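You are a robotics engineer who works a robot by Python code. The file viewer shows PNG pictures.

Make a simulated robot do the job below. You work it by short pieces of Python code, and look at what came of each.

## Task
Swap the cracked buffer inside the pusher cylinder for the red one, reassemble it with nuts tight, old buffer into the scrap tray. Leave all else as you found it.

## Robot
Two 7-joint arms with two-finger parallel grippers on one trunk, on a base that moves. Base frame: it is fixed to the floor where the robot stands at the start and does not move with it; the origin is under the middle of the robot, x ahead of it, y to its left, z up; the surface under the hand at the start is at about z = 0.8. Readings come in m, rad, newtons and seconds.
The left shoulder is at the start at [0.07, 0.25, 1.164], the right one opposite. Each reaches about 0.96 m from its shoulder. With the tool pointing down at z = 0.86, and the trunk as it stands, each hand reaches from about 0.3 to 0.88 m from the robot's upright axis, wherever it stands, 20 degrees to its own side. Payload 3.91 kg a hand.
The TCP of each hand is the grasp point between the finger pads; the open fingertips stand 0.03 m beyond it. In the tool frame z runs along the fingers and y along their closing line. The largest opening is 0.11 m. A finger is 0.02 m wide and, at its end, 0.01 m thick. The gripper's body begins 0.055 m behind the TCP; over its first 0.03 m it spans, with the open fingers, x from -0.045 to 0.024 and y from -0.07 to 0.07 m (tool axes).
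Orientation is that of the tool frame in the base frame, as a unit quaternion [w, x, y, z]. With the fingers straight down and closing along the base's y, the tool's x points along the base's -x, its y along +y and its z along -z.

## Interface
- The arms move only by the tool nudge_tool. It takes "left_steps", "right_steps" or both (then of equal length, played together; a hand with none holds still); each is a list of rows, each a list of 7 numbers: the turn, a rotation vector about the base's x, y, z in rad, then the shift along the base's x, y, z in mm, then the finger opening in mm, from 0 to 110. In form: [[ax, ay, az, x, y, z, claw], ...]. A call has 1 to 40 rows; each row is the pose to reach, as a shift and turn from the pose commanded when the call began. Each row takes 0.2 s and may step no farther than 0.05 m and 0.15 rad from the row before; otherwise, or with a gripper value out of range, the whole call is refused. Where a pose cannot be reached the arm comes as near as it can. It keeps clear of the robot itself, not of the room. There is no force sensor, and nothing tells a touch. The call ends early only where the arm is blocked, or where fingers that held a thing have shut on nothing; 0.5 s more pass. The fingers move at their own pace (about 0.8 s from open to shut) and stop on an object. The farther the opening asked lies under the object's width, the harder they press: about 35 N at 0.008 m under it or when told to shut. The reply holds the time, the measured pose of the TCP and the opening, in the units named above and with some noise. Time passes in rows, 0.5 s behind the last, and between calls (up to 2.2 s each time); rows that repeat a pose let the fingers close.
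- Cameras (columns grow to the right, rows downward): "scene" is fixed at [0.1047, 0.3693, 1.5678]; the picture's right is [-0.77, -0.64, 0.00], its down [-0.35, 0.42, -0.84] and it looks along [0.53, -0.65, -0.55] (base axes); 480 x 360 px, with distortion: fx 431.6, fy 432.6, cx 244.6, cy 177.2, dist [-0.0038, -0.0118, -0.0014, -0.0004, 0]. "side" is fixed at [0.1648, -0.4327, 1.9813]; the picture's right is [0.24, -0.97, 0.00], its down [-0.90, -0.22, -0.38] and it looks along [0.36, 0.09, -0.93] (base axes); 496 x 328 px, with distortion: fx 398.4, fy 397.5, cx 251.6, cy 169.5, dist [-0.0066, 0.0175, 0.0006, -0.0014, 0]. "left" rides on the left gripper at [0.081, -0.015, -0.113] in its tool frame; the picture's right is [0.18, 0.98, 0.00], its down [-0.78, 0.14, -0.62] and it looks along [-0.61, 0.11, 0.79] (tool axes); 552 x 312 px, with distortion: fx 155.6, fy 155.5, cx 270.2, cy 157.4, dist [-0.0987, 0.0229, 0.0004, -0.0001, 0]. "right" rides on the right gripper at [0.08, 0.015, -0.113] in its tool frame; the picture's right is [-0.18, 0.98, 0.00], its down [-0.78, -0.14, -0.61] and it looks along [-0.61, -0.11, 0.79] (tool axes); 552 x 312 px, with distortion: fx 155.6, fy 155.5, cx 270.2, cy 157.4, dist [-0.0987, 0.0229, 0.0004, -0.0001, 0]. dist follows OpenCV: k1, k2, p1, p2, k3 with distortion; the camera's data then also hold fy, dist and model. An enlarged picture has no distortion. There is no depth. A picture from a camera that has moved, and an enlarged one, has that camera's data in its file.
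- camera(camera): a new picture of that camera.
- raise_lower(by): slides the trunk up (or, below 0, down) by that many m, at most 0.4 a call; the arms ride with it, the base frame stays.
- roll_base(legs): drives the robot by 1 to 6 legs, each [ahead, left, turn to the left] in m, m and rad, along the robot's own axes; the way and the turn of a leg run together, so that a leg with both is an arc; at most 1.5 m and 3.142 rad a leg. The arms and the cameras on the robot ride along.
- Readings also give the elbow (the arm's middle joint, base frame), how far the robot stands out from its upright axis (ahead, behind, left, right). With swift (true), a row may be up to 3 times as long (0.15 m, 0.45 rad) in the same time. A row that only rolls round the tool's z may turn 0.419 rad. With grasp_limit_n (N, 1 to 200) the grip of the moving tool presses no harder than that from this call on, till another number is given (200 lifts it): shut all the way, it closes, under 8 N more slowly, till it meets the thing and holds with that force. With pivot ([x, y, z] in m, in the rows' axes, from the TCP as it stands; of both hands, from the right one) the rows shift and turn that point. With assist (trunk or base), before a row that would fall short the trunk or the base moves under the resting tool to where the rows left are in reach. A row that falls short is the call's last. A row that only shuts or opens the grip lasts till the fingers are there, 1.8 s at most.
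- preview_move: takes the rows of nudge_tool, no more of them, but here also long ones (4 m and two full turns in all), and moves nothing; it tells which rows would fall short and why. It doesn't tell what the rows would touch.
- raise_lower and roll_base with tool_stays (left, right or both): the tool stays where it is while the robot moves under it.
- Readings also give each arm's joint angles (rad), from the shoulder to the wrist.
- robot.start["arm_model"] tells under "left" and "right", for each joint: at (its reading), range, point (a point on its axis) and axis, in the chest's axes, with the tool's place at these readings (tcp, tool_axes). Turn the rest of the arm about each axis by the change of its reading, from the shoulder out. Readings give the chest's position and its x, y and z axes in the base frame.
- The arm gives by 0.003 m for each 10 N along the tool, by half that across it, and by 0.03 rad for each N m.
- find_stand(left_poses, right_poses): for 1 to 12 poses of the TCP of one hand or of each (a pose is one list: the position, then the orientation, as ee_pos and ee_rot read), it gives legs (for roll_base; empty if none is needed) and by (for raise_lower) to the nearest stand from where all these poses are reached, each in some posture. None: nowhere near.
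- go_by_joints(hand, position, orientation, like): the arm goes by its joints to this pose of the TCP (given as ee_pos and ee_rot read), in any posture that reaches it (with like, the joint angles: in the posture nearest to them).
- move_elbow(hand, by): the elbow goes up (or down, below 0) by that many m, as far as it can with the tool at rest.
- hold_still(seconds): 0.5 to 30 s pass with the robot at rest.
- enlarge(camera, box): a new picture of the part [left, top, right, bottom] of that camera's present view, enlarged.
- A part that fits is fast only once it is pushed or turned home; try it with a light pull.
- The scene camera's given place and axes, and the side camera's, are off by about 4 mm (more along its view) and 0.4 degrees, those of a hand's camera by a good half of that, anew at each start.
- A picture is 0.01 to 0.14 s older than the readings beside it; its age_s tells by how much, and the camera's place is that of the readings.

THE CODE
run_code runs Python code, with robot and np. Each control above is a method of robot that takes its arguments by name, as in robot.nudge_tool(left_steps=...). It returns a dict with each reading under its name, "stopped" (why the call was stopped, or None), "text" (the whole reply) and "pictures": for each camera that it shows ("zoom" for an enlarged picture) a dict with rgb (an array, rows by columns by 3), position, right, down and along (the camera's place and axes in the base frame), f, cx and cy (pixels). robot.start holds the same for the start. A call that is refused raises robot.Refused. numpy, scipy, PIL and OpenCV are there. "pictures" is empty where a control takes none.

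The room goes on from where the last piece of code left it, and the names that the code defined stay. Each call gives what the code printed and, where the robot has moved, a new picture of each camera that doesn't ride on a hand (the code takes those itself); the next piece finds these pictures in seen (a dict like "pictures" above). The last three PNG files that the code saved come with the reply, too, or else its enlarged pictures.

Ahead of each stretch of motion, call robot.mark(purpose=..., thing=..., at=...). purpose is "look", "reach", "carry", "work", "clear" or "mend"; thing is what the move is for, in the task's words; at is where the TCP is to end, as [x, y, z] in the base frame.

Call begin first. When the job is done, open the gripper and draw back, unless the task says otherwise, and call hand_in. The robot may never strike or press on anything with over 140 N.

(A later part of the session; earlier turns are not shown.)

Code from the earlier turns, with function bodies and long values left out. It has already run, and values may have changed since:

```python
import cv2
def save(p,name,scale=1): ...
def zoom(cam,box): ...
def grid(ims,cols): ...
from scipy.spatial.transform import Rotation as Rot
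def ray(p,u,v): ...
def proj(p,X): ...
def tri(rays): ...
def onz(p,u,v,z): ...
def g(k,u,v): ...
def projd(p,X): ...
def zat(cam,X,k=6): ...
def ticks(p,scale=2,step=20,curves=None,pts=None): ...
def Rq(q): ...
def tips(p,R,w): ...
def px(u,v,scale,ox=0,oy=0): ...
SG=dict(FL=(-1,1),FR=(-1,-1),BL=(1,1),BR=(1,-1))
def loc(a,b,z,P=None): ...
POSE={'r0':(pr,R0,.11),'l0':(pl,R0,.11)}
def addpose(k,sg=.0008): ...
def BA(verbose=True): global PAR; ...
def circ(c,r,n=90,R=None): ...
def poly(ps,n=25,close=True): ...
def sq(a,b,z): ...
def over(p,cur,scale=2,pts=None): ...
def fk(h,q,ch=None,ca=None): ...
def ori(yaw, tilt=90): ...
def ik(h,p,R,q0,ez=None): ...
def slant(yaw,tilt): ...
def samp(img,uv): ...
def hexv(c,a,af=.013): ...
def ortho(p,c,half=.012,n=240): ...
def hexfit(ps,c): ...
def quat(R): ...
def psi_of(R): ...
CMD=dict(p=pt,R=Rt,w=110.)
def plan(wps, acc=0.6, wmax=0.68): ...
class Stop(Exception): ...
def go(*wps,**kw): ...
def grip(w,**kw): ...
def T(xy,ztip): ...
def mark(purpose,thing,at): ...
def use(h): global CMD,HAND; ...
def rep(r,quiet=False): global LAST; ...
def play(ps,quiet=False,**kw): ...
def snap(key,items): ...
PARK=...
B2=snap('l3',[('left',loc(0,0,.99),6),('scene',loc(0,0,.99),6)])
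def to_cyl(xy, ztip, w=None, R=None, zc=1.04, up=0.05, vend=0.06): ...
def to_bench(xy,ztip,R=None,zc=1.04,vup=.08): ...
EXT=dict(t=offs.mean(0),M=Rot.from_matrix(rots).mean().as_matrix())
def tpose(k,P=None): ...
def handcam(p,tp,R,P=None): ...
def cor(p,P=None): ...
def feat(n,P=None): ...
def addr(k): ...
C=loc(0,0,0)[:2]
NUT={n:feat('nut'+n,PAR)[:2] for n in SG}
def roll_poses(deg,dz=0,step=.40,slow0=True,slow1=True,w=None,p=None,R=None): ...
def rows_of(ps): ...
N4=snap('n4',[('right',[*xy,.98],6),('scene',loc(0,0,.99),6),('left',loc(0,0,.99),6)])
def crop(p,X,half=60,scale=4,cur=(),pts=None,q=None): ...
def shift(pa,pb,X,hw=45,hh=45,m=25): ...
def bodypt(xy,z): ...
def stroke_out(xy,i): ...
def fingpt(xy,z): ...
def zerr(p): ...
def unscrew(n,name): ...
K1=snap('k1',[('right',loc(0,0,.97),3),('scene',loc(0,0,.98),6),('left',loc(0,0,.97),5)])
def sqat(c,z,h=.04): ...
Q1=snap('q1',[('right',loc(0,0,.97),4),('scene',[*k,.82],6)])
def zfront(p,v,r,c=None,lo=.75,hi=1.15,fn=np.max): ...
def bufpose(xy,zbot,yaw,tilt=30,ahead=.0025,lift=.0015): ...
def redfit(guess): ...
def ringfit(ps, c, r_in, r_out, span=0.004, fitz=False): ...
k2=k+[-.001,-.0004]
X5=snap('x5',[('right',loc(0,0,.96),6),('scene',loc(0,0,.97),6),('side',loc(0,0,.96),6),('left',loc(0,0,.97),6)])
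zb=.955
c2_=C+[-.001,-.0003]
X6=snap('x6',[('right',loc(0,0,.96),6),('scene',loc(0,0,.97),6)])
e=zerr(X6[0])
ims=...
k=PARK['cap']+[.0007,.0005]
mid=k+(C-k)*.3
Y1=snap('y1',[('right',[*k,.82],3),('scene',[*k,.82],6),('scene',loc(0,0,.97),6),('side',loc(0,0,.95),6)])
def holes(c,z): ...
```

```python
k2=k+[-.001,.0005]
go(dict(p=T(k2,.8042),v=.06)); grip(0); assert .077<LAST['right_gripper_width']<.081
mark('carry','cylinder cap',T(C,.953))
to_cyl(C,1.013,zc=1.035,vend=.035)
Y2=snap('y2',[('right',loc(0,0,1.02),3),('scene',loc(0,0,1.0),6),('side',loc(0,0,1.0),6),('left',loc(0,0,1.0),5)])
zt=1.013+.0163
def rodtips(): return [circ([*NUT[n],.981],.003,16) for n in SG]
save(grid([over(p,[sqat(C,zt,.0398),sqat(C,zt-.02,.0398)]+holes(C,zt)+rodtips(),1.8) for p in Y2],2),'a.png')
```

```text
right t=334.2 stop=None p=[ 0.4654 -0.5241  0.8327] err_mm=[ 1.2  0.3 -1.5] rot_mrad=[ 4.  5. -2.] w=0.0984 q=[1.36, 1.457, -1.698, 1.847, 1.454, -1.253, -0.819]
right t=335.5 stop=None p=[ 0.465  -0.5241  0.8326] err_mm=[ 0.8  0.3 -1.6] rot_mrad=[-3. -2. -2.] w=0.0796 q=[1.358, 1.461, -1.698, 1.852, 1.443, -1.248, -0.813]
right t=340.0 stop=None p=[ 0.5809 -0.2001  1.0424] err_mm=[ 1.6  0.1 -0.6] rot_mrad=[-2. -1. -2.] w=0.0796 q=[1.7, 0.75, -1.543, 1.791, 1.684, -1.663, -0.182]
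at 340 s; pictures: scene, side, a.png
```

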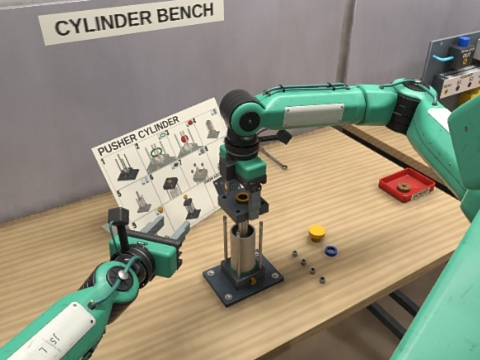

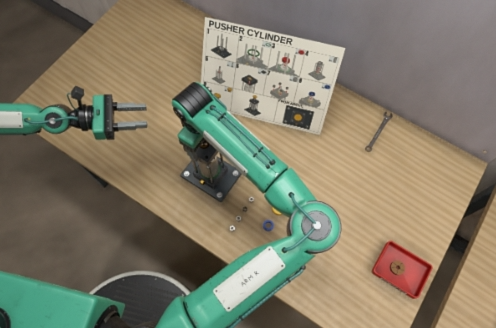

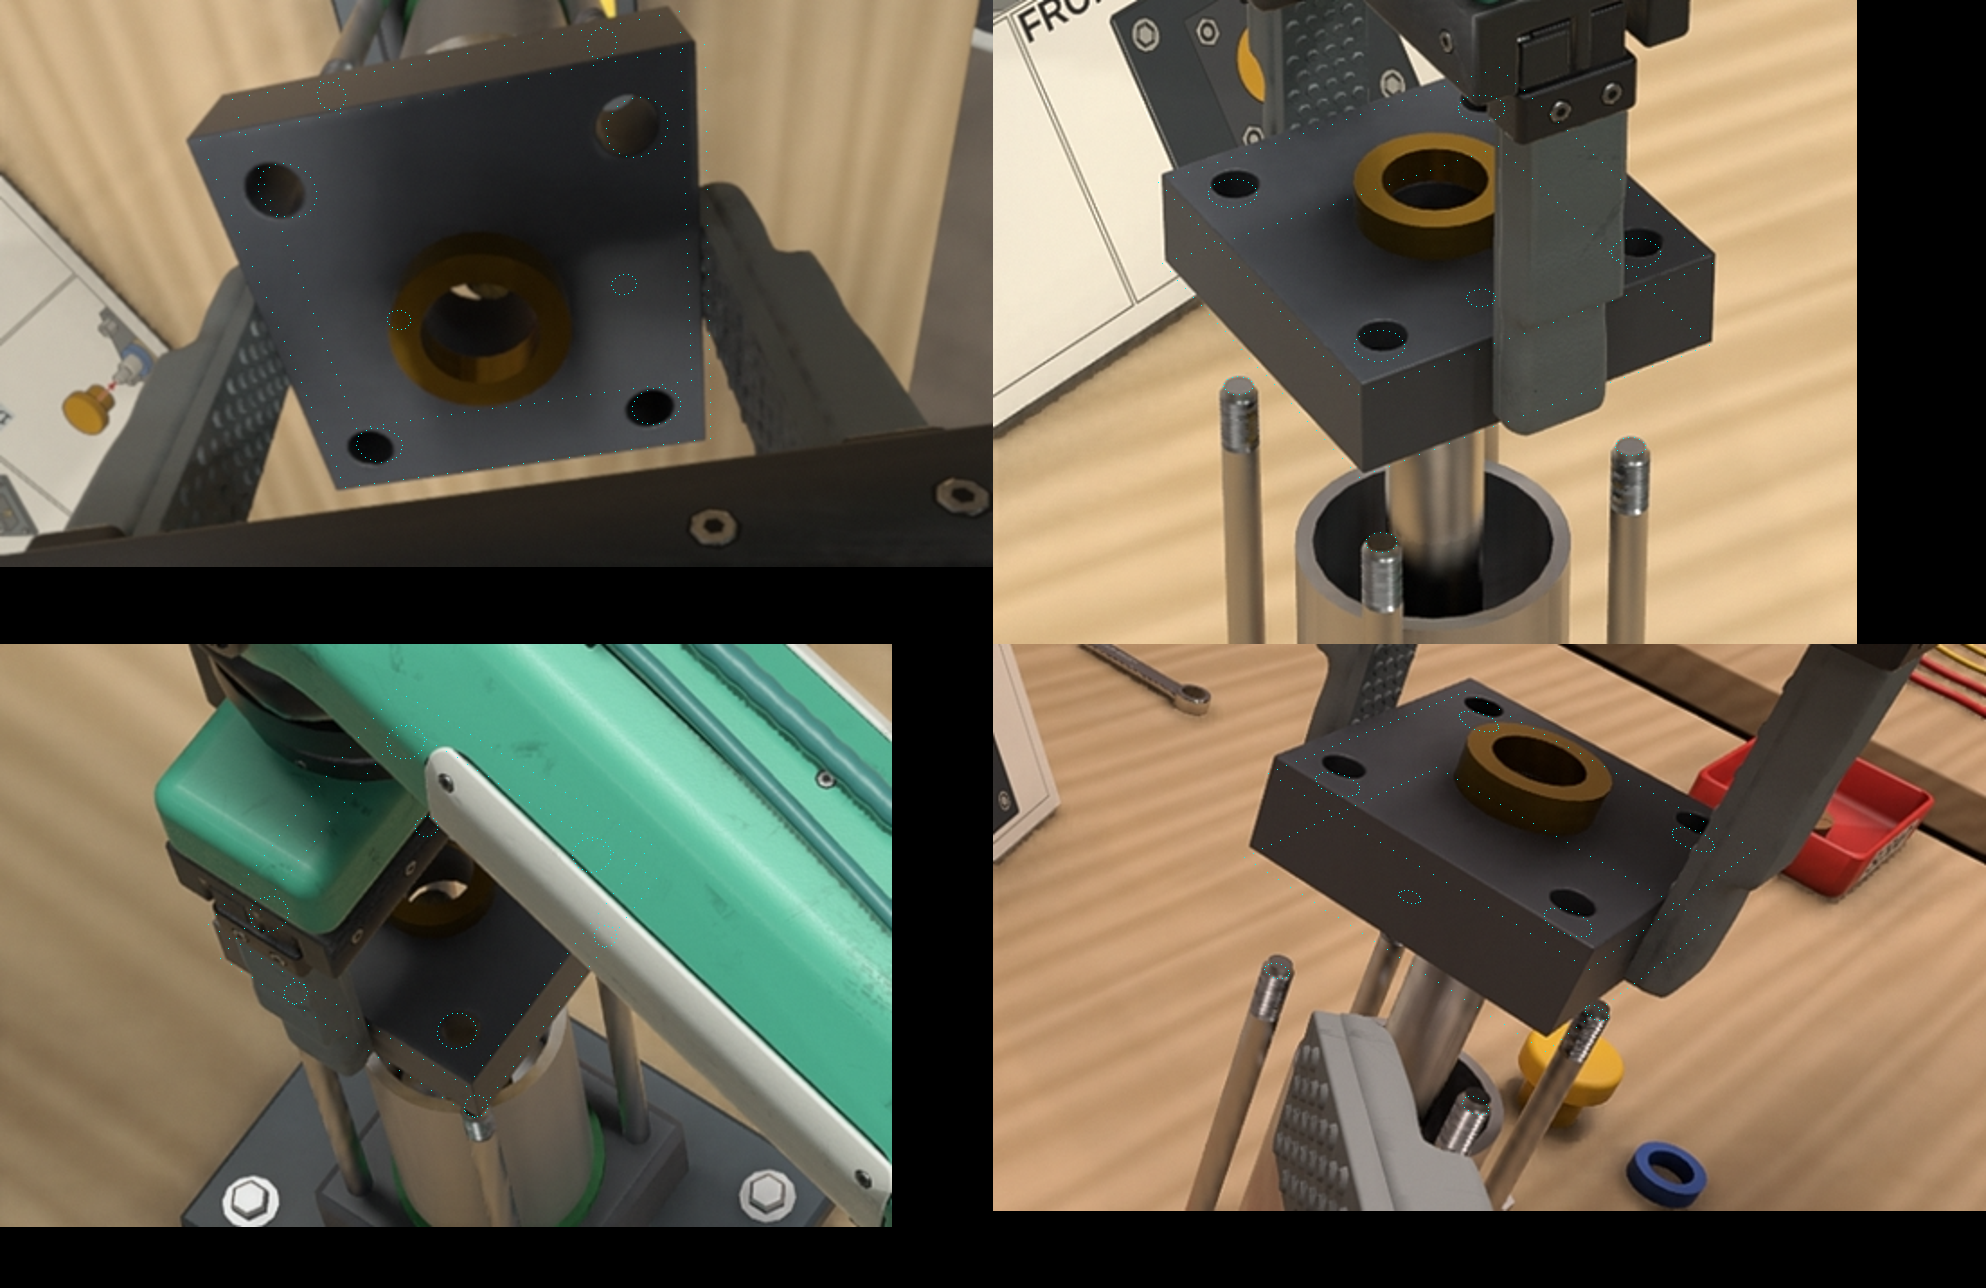

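```python
c2_=C+[-.0003,.0003]; ok=True
for z in (.998,.976):
    go(dict(p=T(c2_,z),v=.025)); Y3=snap('y3',[('right',loc(0,0,.98),3),('scene',loc(0,0,.98),6)]); e=zerr(Y3[0]); print(e)
    if e>2: ok=False;break
if ok:
    go(dict(p=T(c2_,.9505),v=.025)); Y3=snap('y3',[('right',loc(0,0,.97),3),('scene',loc(0,0,.98),6)]); print(zerr(Y3[0]))
save(grid([over(p,[sqat(C,.9703,.0398)],1.5) for p in Y3+K1[:2]],2),'a.png')
```

```text
right t=341.1 stop=None p=[ 0.5808 -0.1981  1.0265] err_mm=[ 1.8  1.8 -1.5] rot_mrad=[-2. -1. -2.] w=0.0796 q=[1.677, 0.754, -1.55, 1.805, 1.663, -1.642, -0.175]
-1.157278447415866
right t=342.4 stop=None p=[ 0.5795 -0.1981  1.0059] err_mm=[ 0.5  1.8 -0.1] rot_mrad=[-3. -2. -5.] w=0.0796 q=[1.656, 0.754, -1.58, 1.81, 1.637, -1.604, -0.169]
-0.25727844741596506
right t=344.0 stop=None p=[ 0.5786 -0.1995  0.9817] err_mm=[-0.4  0.4  1.2] rot_mrad=[-2. -1. -2.] w=0.0796 q=[1.618, 0.757, -1.592, 1.812, 1.6, -1.573, -0.173]
1.2427215525840918
at 344 s; pictures: scene, side, a.png
```

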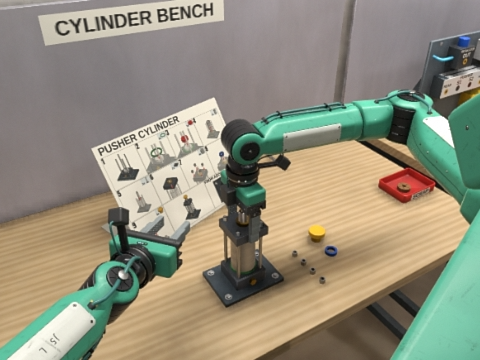

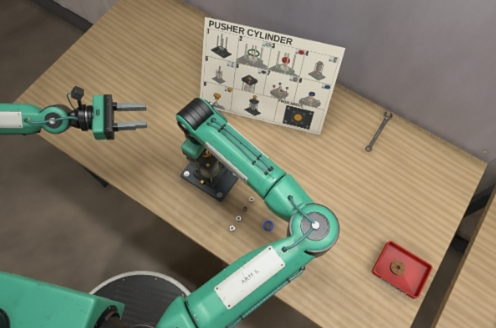

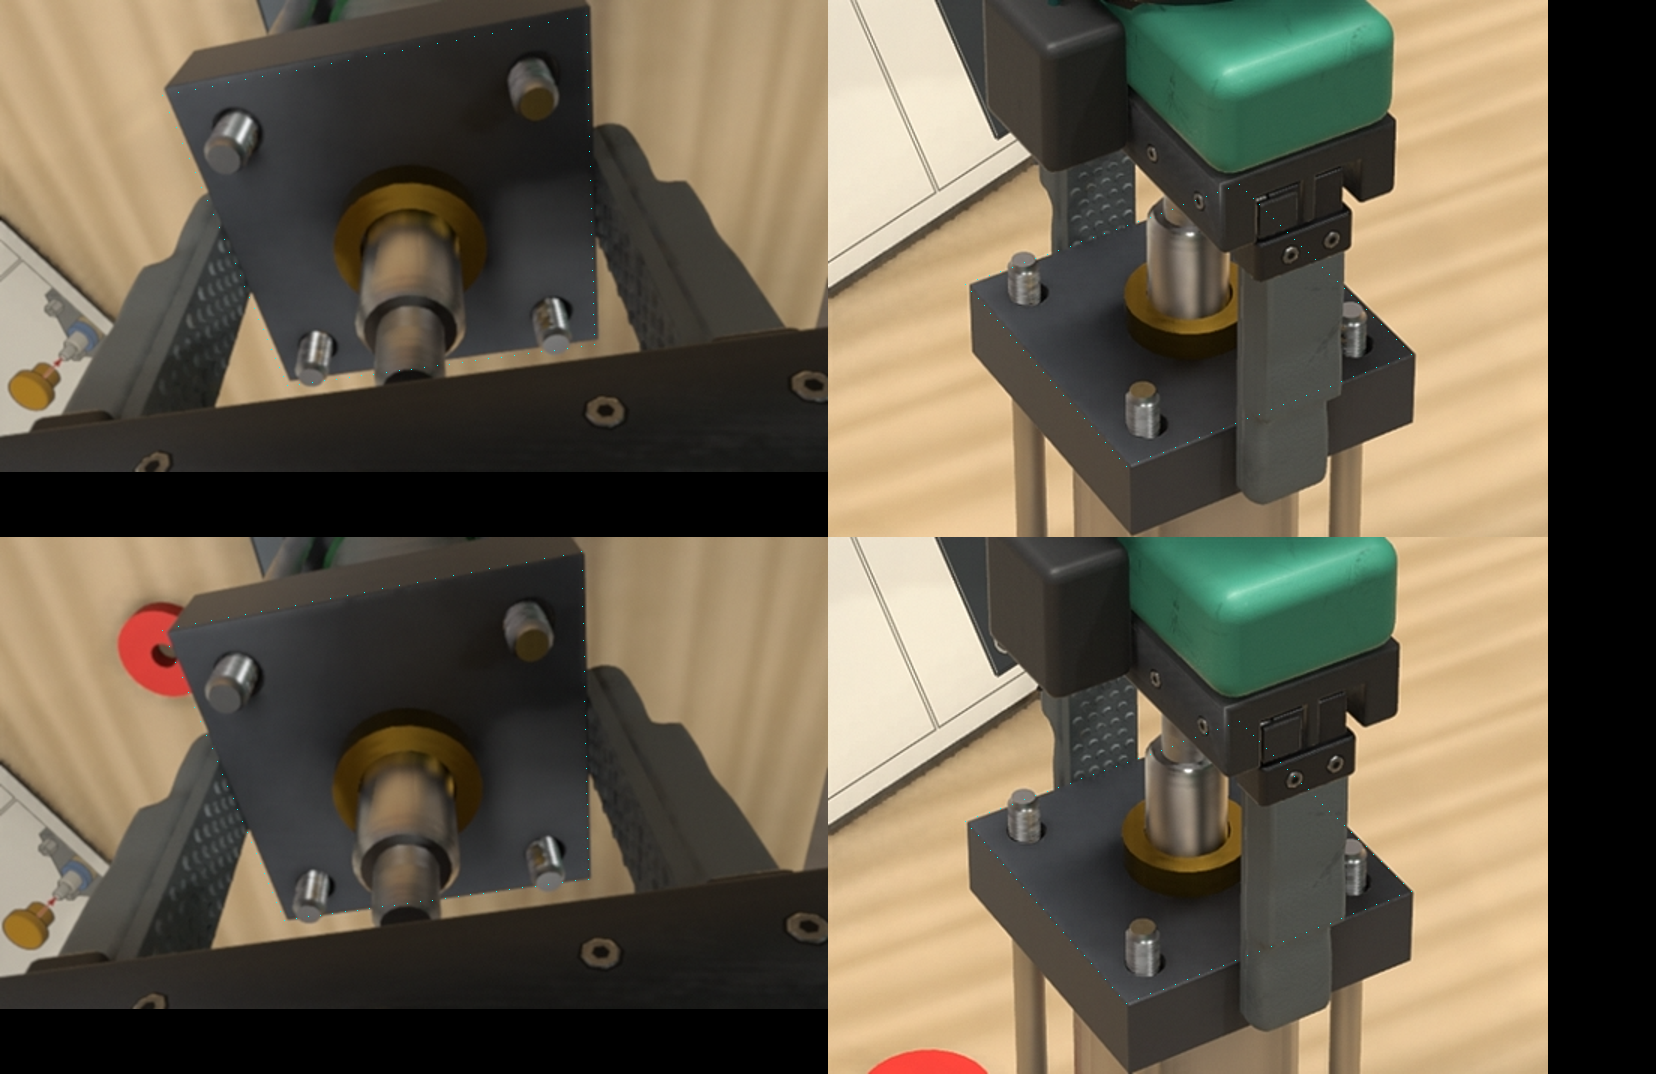

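```python
from scipy.optimize import minimize
def nutfit(p,c,a0=None,span=.004,q=None):
    q=q or cor(p); g=cv2.GaussianBlur(p['rgb'].astype(np.float32),(0,0),.8); c=np.array(c,float); d=.00035 if p['cam']=='right' else .0005
    def sc(x,a):
        s=np.sqrt(np.abs(samp(g,proj(q,circ(x,.0042-d,40)))-samp(g,proj(q,circ(x,.0042+d,40)))).sum(1)).mean()
        if a is not None: s+=np.sqrt(np.abs(samp(g,proj(q,poly(hexv(x,a,.013-2*d),8)))-samp(g,proj(q,poly(hexv(x,a,.013+2*d),8)))).sum(1)).mean()
        return s
    g_=np.arange(-span,span+1e-6,.00025); c=max((c+[a,b,0] for a in g_ for b in g_),key=lambda x:sc(x,a0))
    a=max(np.radians(np.arange(-30,30,1.))+(a0 or 0),key=lambda a:sc(c,a))
    s=minimize(lambda x:-sc(c+[x[0]/1e3,x[1]/1e3,0],a+x[2]/10),[0,0,0],method='Nelder-Mead',options=dict(initial_simplex=np.r_[[[0,0,0]],np.eye(3)*.15]))
    return c+[s.x[0]/1e3,s.x[1]/1e3,0],a+s.x[2]/10,-s.fun
def snapr(key,items):
    out=snap(key,items); p=[o for o in out if o['cam']=='right'][0]; pp,R,w=POSE[key]
    R2=np.array([p['right'],p['down'],p['along']]).T@EXT['M'].T; Rm=Rot.from_matrix([R,R2]).mean().as_matrix()
    POSE[key]=((pp+p['position']-Rot.from_matrix(R2).as_matrix()@EXT['t'])/2,Rm,w); return out
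def nutcur(c,a): return [circ(c,.0042,30),poly(hexv(c,a),10)]
def reach_nut(n,name):
    k=PARK[n]; p=CMD['p']; mark('reach',name,T(k,.802)); R=ori(70.5); mid=k+(p[:2]-k)*.3
    Rm=Rot.from_rotvec(Rot.from_matrix(R@CMD['R'].T).as_rotvec()*.45).as_matrix()@CMD['R']
    go(dict(p=T(p,1.022),v=.12),dict(p=T(p,1.047),b=.022),dict(p=T(mid,1.035),b=.06,w=24,R=Rm),dict(p=T(k,.87),b=.03,R=R),dict(p=T(k,.82),v=.12))
    S=snapr('z1',[('right',[*k,.812],6),('scene',[*k,.812],6)])
    c,a,s=nutfit(S[0],[*k,.8123],np.radians(160.5)); c2,a2,s2_=nutfit(S[1],[*k,.8123],np.radians(160.5)); print('hand',c,np.degrees(a),s,'scene',c2,np.degrees(a2),s2_)
    save(grid([crop(S[0],c,80,3,cur=nutcur(c,a)),crop(S[1],c2,80,3,cur=nutcur(c2,a2))],2),'a.png'); return c,a
mark('clear','cylinder cap',T(C,1.03)); grip(94)
cN,aN=reach_nut('FL','first nut')
Y4=zat('scene',loc(0,0,.99),6); save(over(Y4,[sqat(C,.9703,.0398)],1.5),'b.png')
```

```text
right t=344.6 stop=None p=[ 0.5784 -0.1996  0.9787] err_mm=[-0.6  0.3 -1.8] rot_mrad=[-2. -1. -2.] w=0.0938 q=[1.614, 0.757, -1.593, 1.813, 1.597, -1.569, -0.171]
right t=347.8 stop=None p=[ 0.459  -0.3221  0.848 ] err_mm=[-1.   0.2 -2. ] rot_mrad=[-0. -3.  5.] w=0.0237 q=[1.421, 1.171, -1.742, 2.129, 1.349, -1.34, -0.244]
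hand [ 0.4586 -0.3224  0.8123] 160.41075022118648 40.453155517578125 scene [ 0.4591 -0.3209  0.8123] 161.1669913747026 13.514253616333008
at 348 s; pictures: scene, side, a.png, b.png
```

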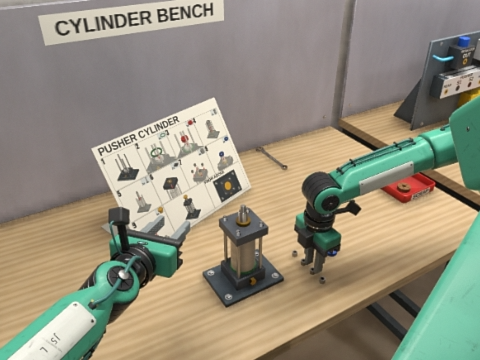

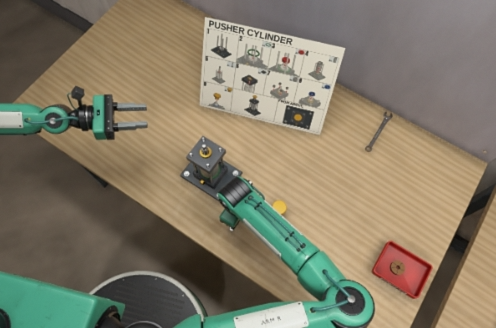

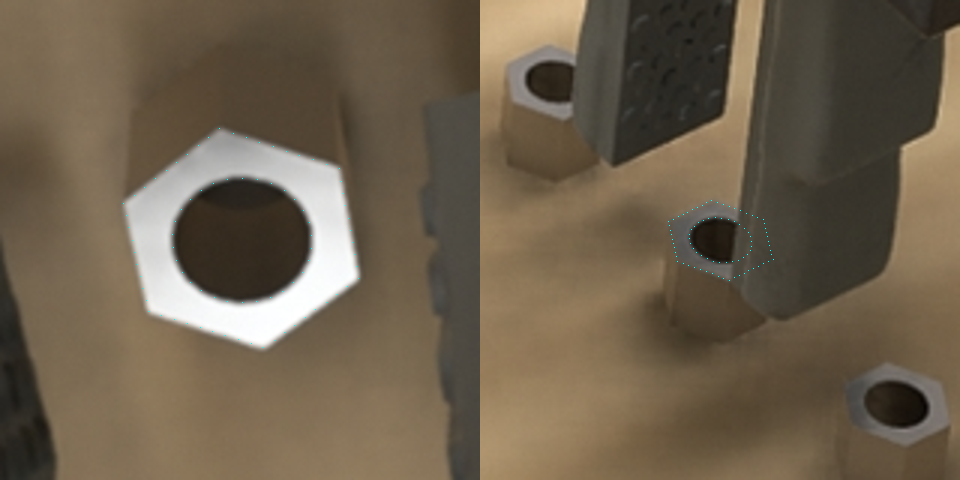

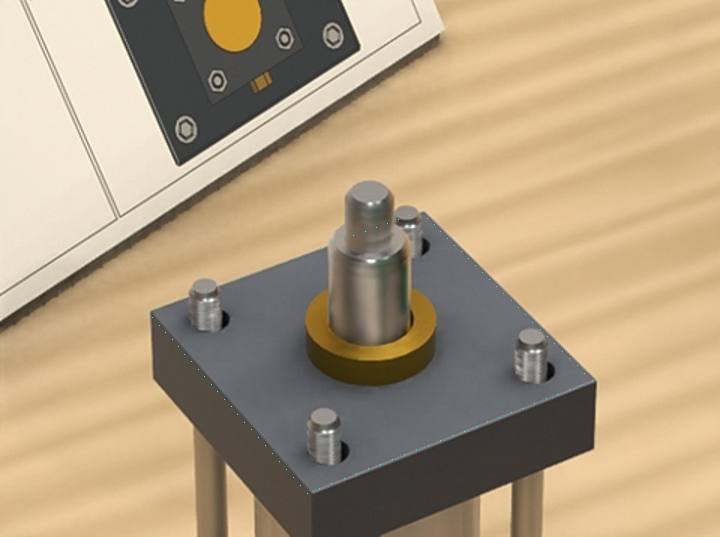

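```python
def tipfit(p,c,span=.003,q=None,r=.003):
    q=q or cor(p); g=cv2.GaussianBlur(p['rgb'].astype(np.float32),(0,0),.8); c=np.array(c,float); d=.0003
    def sc(x): return np.sqrt(np.abs(samp(g,proj(q,circ(x,r-d,40)))-samp(g,proj(q,circ(x,r+d,40)))).sum(1)).mean()
    g_=np.arange(-span,span+1e-6,.0002); c=max((c+[a,b,0] for a in g_ for b in g_),key=sc); return c,sc(c)
def rodcur(xy): return [circ([*xy,.981],.003,24),circ([*xy,.979],.004,24),circ([*xy,.9703],.004,30)]
def take_nut(n,name,c,a):
    global INH
    tp,R=tpose('z1'); off=(c-(tp+R[:,2]*.03))[:2]; k=CMD['p'][:2]+off; assert np.linalg.norm(off)<.004 and abs(np.degrees(a)-160.5)<8
    go(dict(p=T(k,.8033),v=.04,R=ori(np.degrees(a)-90))); grip(0); assert .0105<LAST['right_gripper_width']<.0135
    S=snapr('z2',[('right',[*k,.812],6)]); c1_,a1,s=nutfit(S[0],[*k,.8123],a); tp,R=tpose('z2'); INH=R.T@(c1_-tp); print('in hand mm',INH*1000)
    mark('carry',name,T(NUT[n],.977)); R2=ori(220.5); xy=NUT[n]-(R2@INH)[:2]
    to_cyl(xy,1.006,R=R2,zc=1.03,vend=.05)
    S2=snapr('z3',[('right',[*NUT[n],.99],6),('scene',loc(0,0,.99),6)]); t,s=tipfit(S2[0],[*NUT[n],.981]); tp,R=tpose('z3'); nb=tp+R@(INH+[0,0,.012]); print('rod seen',t,s,'nut-rod mm',(nb-t)*1000)
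    save(grid([crop(S[0],c1_,100,3,cur=nutcur(c1_,a1)),crop(S2[0],t,100,3,cur=rodcur(t[:2])+nutcur(tp+R@INH,np.radians(310.5))),crop(S2[1],t+[0,0,.01],100,3,cur=rodcur(NUT[n]),pts=tips(T(xy,1.006),R2,.03))],3),'a.png')
    return (nb-t)
offN=take_nut('FL','first nut',cN,aN)
```

```text
right t=348.9 stop=None p=[ 0.46   -0.3212  0.8313] err_mm=[ 0.5  0.6 -2. ] rot_mrad=[ 2.  1. -1.] w=0.0237 q=[1.391, 1.161, -1.751, 2.112, 1.323, -1.314, -0.239]
right t=349.4 stop=None p=[ 0.4593 -0.3217  0.8313] err_mm=[-0.2  0.1 -2. ] rot_mrad=[ 2.  1. -1.] w=0.0118 q=[1.389, 1.159, -1.751, 2.112, 1.323, -1.314, -0.237]
in hand mm [-0.9426  0.0464 19.998 ]
right t=355.0 stop=None p=[ 0.5617 -0.1643  1.0365] err_mm=[-0.7 -1.8  0.5] rot_mrad=[ 1.  3. -3.] w=0.0118 q=[1.649, 0.693, -1.487, 1.834, 1.663, -1.682, -2.695]
rod seen [ 0.5633 -0.1637  0.981 ] 6.480133 nut-rod mm [-1.0933 -0.6146 23.2843]
at 355 s; pictures: scene, side, a.png
```

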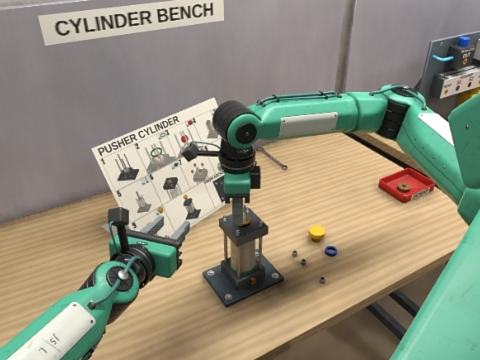

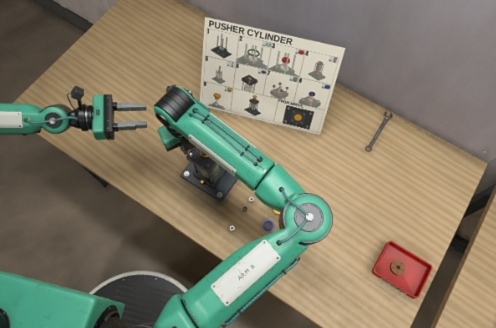

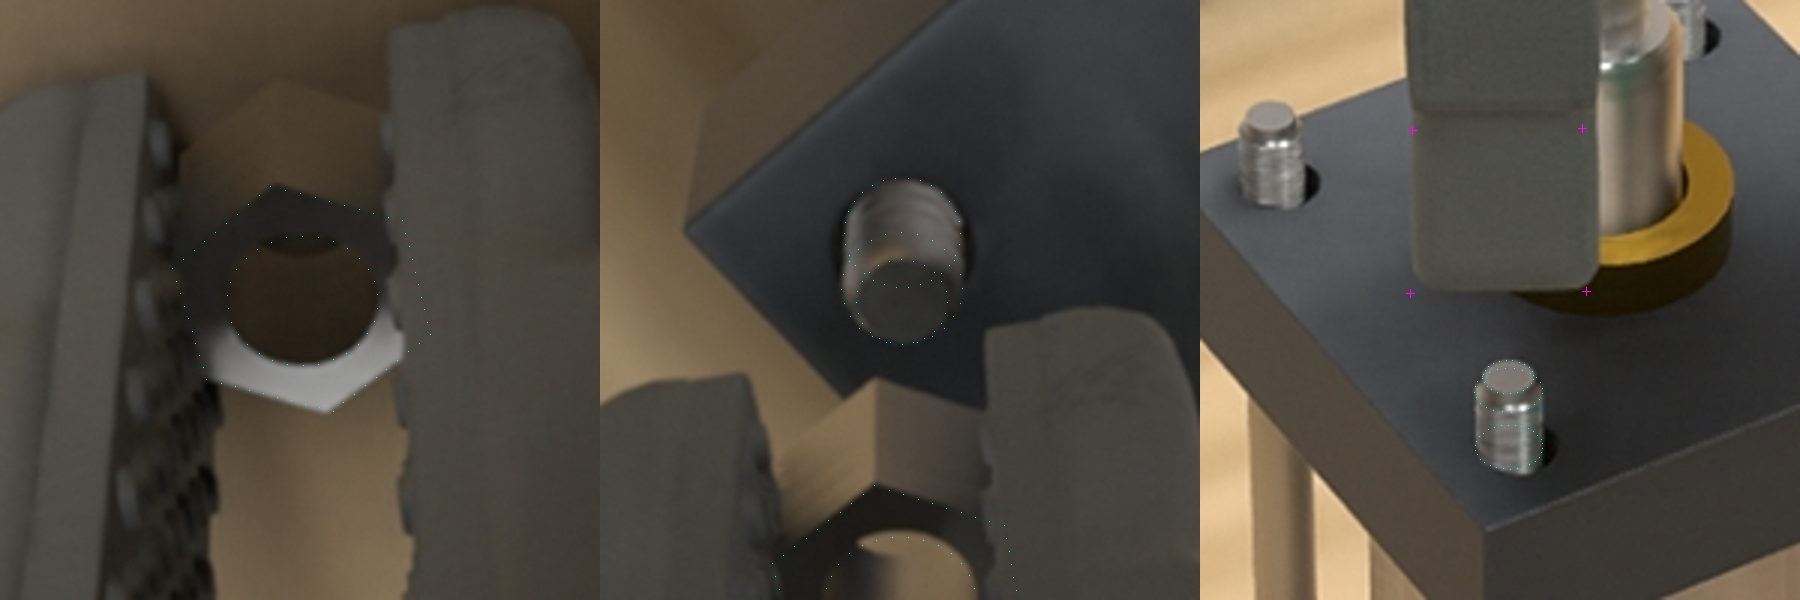

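```python
def look_nut(n):
    S=snapr('z4',[('right',[*NUT[n],.98],6),('scene',loc(0,0,.99),6),('left',loc(0,0,.99),6)]); tp,R=tpose('z4'); nb=tp+R@(INH+[0,0,.012])
    # rod's foot as the hand camera sees it
    q=cor(S[0]); g=cv2.GaussianBlur(S[0]['rgb'].astype(np.float32),(0,0),.8); d=q['position'][:2]-nb[:2]; a0=np.arctan2(d[1],d[0]); an=a0+np.linspace(-1.5,1.5,31)
    def out(xy,r): return np.r_[np.stack([xy[0]+r*np.cos(an),xy[1]+r*np.sin(an),0*an+.9703],1),[[xy[0]+r*np.cos(a0+s*1.53),xy[1]+r*np.sin(a0+s*1.53),z] for s in(-1,1) for z in np.linspace(.971,.976,8)]]
    def sc(xy): return (samp(g,proj(q,out(xy,.0036)))-samp(g,proj(q,out(xy,.0044)))).mean()
    g_=np.arange(-.003,.00301,.0002); t=max((nb[:2]+[a,b] for a in g_ for b in g_),key=sc)
    print('nut bottom',nb,'nut-rod by hand cam',(nb[:2]-t)*1000,'by reading',(nb[:2]-NUT[n])*1000)
    save(grid([crop(S[0],[*t,.981],100,3,cur=rodcur(t)+nutcur(tp+R@INH,np.radians(psi_of(R)+90))),crop(S[1],[*NUT[n],.985],100,3,cur=rodcur(NUT[n]),pts=tips(T(NUT[n]-(R@INH)[:2],tp[2]-.03),R,.03)),crop(S[2],[*NUT[n],.985],100,3)],3),'a.png')
    return nb[:2]-t,nb[2]
go(dict(p=T(CMD['p'][:2]-offN[:2]*.75,.9855),v=.035)); o,zb=look_nut('FL')
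```

```text
right t=356.0 stop=None p=[ 0.5627 -0.1618  1.0144] err_mm=[-0.5  0.2 -1.1] rot_mrad=[ 1.  3. -3.] w=0.0118 q=[1.616, 0.696, -1.501, 1.841, 1.632, -1.656, -2.695]
nut bottom [ 0.5622 -0.1627  0.9835] nut-rod by hand cam [-0.4 -0.2] by reading [0.4827 0.4647]
at 356 s; pictures: scene, side, a.png
```

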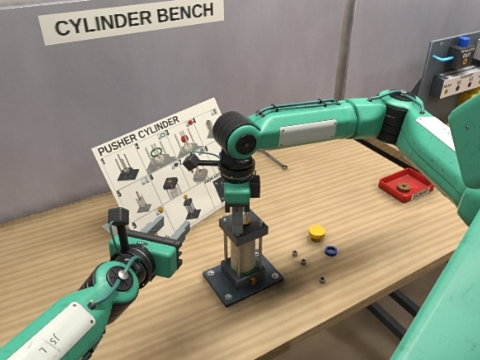

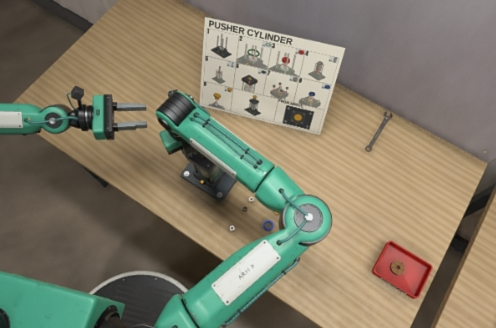

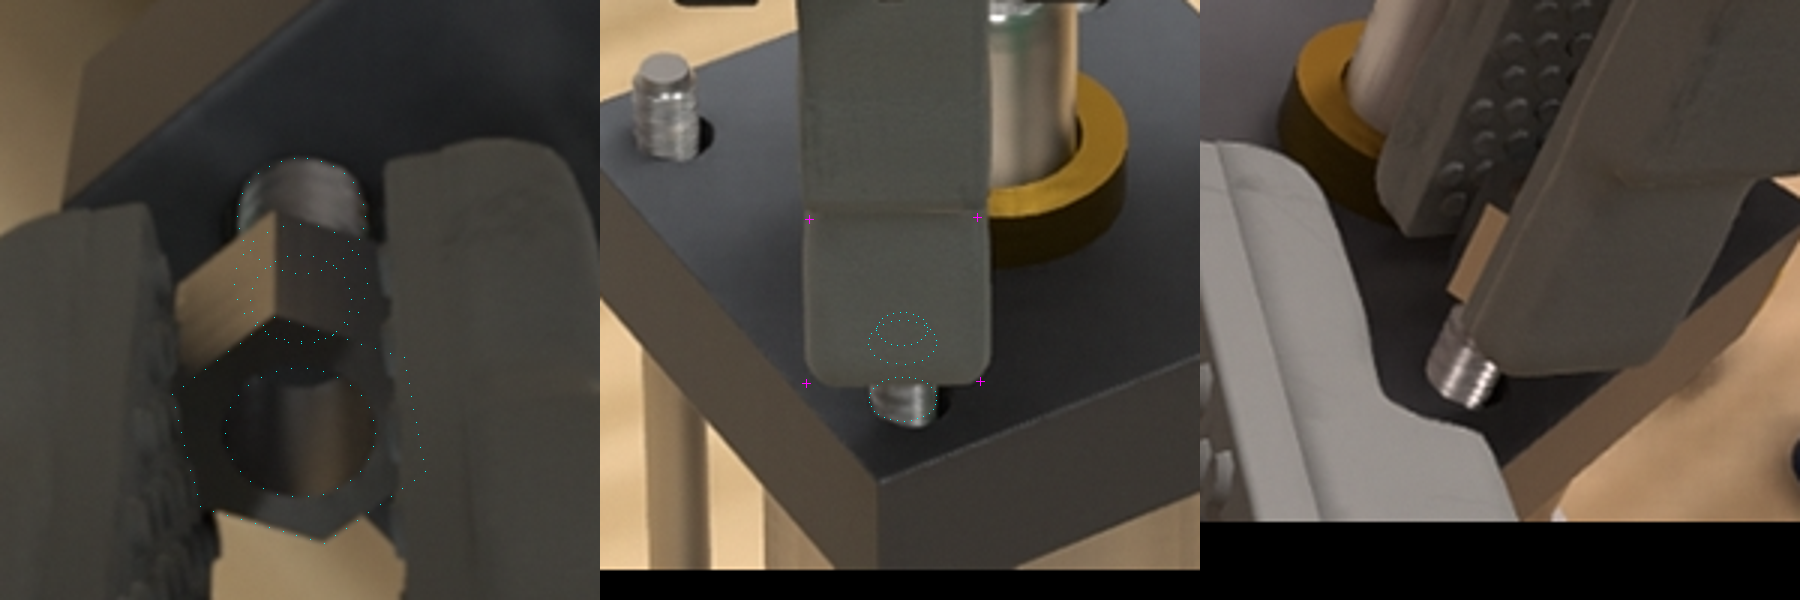

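```python
go(dict(p=CMD['p']+[-o[0]*.6,-o[1]*.6,.9742-zb],v=.015)); o,zb=look_nut('FL')
```

```text
right t=357.1 stop=None p=[ 0.5631 -0.1626  1.0083] err_mm=[-0.3 -0.7  2.1] rot_mrad=[-3.  1. -6.] w=0.0118 q=[1.602, 0.693, -1.506, 1.841, 1.616, -1.648, -2.695]
nut bottom [ 0.5631 -0.1633  0.9757] nut-rod by hand cam [ 3.  -2.2] by reading [ 1.384 -0.146]
at 357 s; pictures: scene, side, a.png
```

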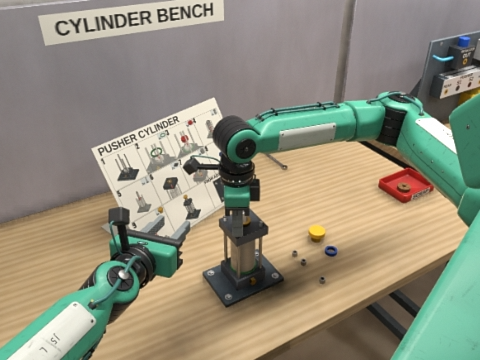

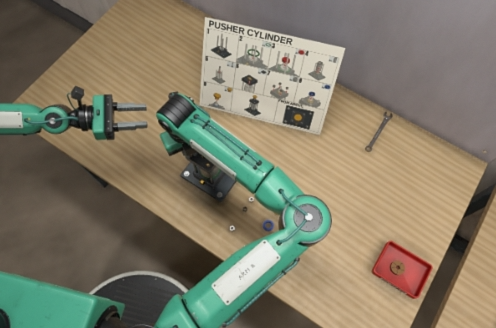

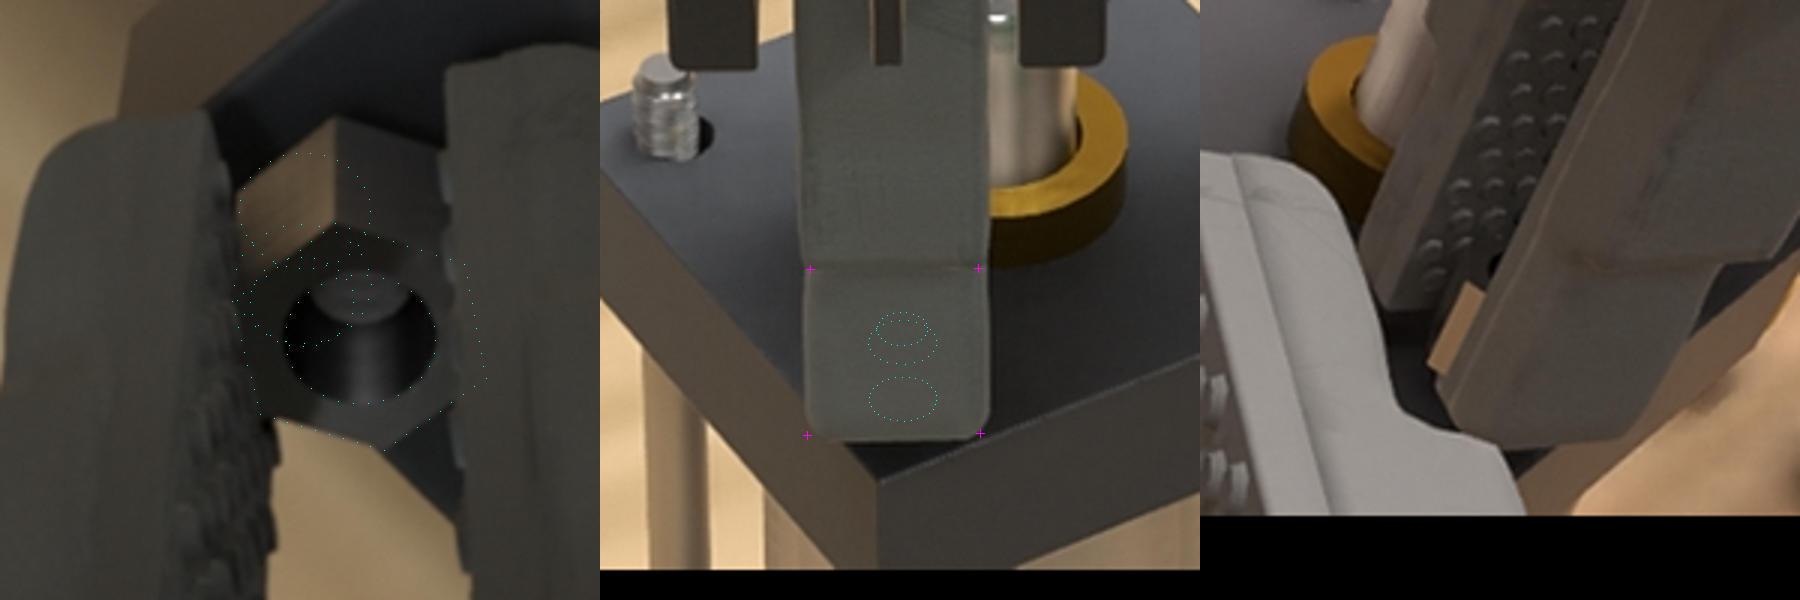

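```python
def nutz(n,p=None,lo=.9805,hi=.9895):
    p=p or zat('scene',loc(0,0,.99),6); q=cor(p); g=cv2.GaussianBlur(p['rgb'].astype(np.float32),(0,0),.6); d=.0004
    def sc(z,a):
        x=np.array([*NUT[n],z]); return np.sqrt(np.abs(samp(g,proj(q,circ(x,.0042-d,40)))-samp(g,proj(q,circ(x,.0042+d,40)))).sum(1)).mean()+np.sqrt(np.abs(samp(g,proj(q,poly(hexv(x,a,.013-2*d),8)))-samp(g,proj(q,poly(hexv(x,a,.013+2*d),8)))).sum(1)).mean()
    z,a=max(((z,a) for z in np.arange(lo,hi,.0002) for a in np.radians(np.arange(-20,40,4.))),key=lambda t:sc(*t))
    z,a=max(((z+dz,a+da) for dz in np.arange(-.0003,.00031,.00004) for da in np.radians(np.arange(-5,5.1,1))),key=lambda t:sc(*t))
    return z,np.degrees(a),crop(p,[*NUT[n],.982],40,6,cur=nutcur([*NUT[n],z],a))
Z0={n:nutz(n,B2[1])[0] for n in SG}; print(Z0, nutz('FL',N4[1])[:2])
def first_stroke(n,name):
    mark('work',name,T(NUT[n],.972)); p0=CMD['p'].copy(); R0_=CMD['R']; ps=roll_poses(-300,-.0011); o=np.array([INH[0],INH[1],0])
    ax0=p0+R0_@o; ax1=np.array([NUT[n][0]-.0003,NUT[n][1],0]); N=len(ps)
    ps=[(np.r_[(ax0+(ax1-ax0)*(i+1)/N-R@o)[:2],p[2]],R,w) for i,(p,R,w) in enumerate(ps)]
    play(ps); grip(21,quiet=True); z,a,im=nutz(n); print('height above home mm',(z-Z0[n])*1000,a); return z-Z0[n],im
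h,im=first_stroke('FL','first nut'); save(im,'a.png')
```

```text
{'FL': np.float64(0.9825999999999998), 'FR': np.float64(0.9825199999999998), 'BL': np.float64(0.9825199999999998), 'BR': np.float64(0.9825999999999998)} (np.float64(0.9835999999999997), np.float64(11.000000000000002))
right t=360.4 stop=None p=[ 0.5621 -0.1626  1.0068] err_mm=[ 0.9 -0.4  1.7] rot_mrad=[-3. -0. -1.] w=0.0118 q=[1.679, 0.696, -1.604, 1.848, 1.655, -1.585, 2.539]
height above home mm 3.9999999999995595 11.000000000000002
at 361 s; pictures: scene, side, a.png
```

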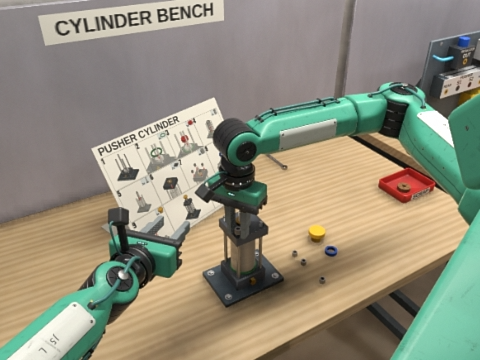

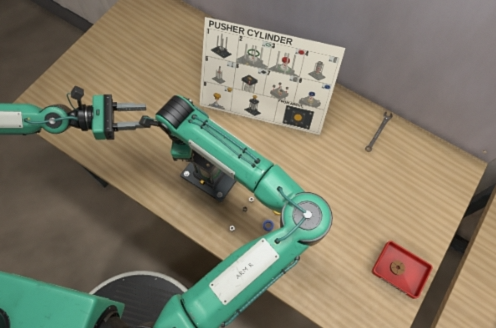

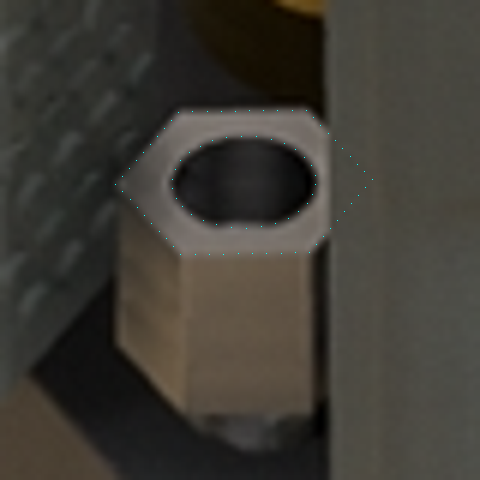

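```python
def regrip(n,h):
    z=.9727+h; dp=T(NUT[n]-[.0003,0],z)-CMD['p']; ps=roll_poses((220.5-psi_of(CMD['R']))%360,0,w=21); N=len(ps)
    play([(p+dp*(i+1)/N,R,w) for i,(p,R,w) in enumerate(ps)],quiet=True)
def stroke_in(n,h):
    regrip(n,h); play([(CMD['p'],CMD['R'],0)]+roll_poses(-300,-.00104,w=0)); assert .0105<LAST['right_gripper_width']<.0135
    grip(21,quiet=True); z,a,im=nutz(n); print('height above home mm',round((z-Z0[n])*1000,2),a); return z-Z0[n],im
ims=[]
for i in range(3):
    h,im=stroke_in('FL',h); ims.append(im)
regrip('FL',h); play([(CMD['p'],CMD['R'],0)]+roll_poses(-210,-.0007,w=0))
def lag(): return Rot.from_matrix(Rq(LAST['right_ee_rot'])@CMD['R'].T).as_rotvec()[2]*1000
def inhand(n):
    S=snapr('z5',[('right',[*NUT[n],.982],6)]); a0=np.radians(psi_of(CMD['R'])+90); c,a,s=nutfit(S[0],[*NUT[n],.9822],a0,span=.002)
    return np.degrees(a-a0),crop(S[0],c,80,3,cur=nutcur(c,a))
d,im=inhand('FL'); print('nut lags hand by deg',d); ims.append(im); w0=LAST['right_gripper_width']
for i in range(5):
    play(roll_poses(-10)); d,im=inhand('FL'); print(210+10*(i+1),'nut lags by',round(d,1),'arm lag',round(lag())); ims.append(im)
    if d>4 or LAST['right_gripper_width']>w0+.0006: break
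save(grid(ims,4),'a.png')
```

```text
right t=368.3 stop=None p=[ 0.5626 -0.1645  1.005 ] err_mm=[ 1.2 -1.4 -0.7] rot_mrad=[-3. -3. -3.] w=0.0118 q=[1.679, 0.702, -1.606, 1.854, 1.651, -1.581, 2.543]
height above home mm 2.92 11.000000000000002
right t=376.1 stop=None p=[ 0.5618 -0.1634  1.0048] err_mm=[ 0.4 -0.3  0.2] rot_mrad=[-1. -4.  1.] w=0.0122 q=[1.686, 0.702, -1.614, 1.852, 1.655, -1.573, 2.536]
height above home mm 1.88 11.000000000000002
right t=384.1 stop=None p=[ 0.5637 -0.165   1.0031] err_mm=[ 2.3 -1.9 -0.4] rot_mrad=[-3. -3. -1.] w=0.012 q=[1.672, 0.702, -1.604, 1.852, 1.646, -1.58, 2.539]
height above home mm 0.88 11.000000000000002
right t=391.2 stop=None p=[ 0.5627 -0.1631  1.0024] err_mm=[ 1.3  0.  -0.5] rot_mrad=[ 0. -2. -7.] w=0.0122 q=[1.639, 0.7, -1.562, 1.852, 1.627, -1.602, 0.974]
nut lags hand by deg 1.3163798078244802
right t=392.0 stop=None p=[ 0.5627 -0.1632  1.0024] err_mm=[ 1.3 -0.1 -0.5] rot_mrad=[-2. -2. -5.] w=0.0122 q=[1.653, 0.702, -1.58, 1.852, 1.635, -1.592, 1.147]
220 nut lags by 1.3 arm lag -5
right t=392.9 stop=None p=[ 0.5626 -0.1633  1.0024] err_mm=[ 1.2 -0.2 -0.5] rot_mrad=[-7. -7. -8.] w=0.0122 q=[1.653, 0.7, -1.58, 1.854, 1.632, -1.595, 1.328]
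230 nut lags by 2.6 arm lag -8
right t=393.6 stop=None p=[ 0.5625 -0.1635  1.0024] err_mm=[ 1.1 -0.4 -0.5] rot_mrad=[-1. -6. -7.] w=0.0122 q=[1.651, 0.702, -1.576, 1.855, 1.63, -1.595, 1.503]
240 nut lags by 1.8 arm lag -7
right t=394.4 stop=None p=[ 0.5625 -0.1636  1.0023] err_mm=[ 1.1 -0.5 -0.6] rot_mrad=[-2. -1. -7.] w=0.0122 q=[1.667, 0.702, -1.595, 1.852, 1.644, -1.583, 1.672]
250 nut lags by 1.6 arm lag -7
right t=395.1 stop=None p=[ 0.5619 -0.1635  1.0022] err_mm=[ 0.5 -0.4 -0.7] rot_mrad=[-0. -6. -7.] w=0.0122 q=[1.665, 0.703, -1.593, 1.855, 1.641, -1.583, 1.847]
260 nut lags by 0.8 arm lag -7
at 395 s; pictures: scene, side, a.png
```

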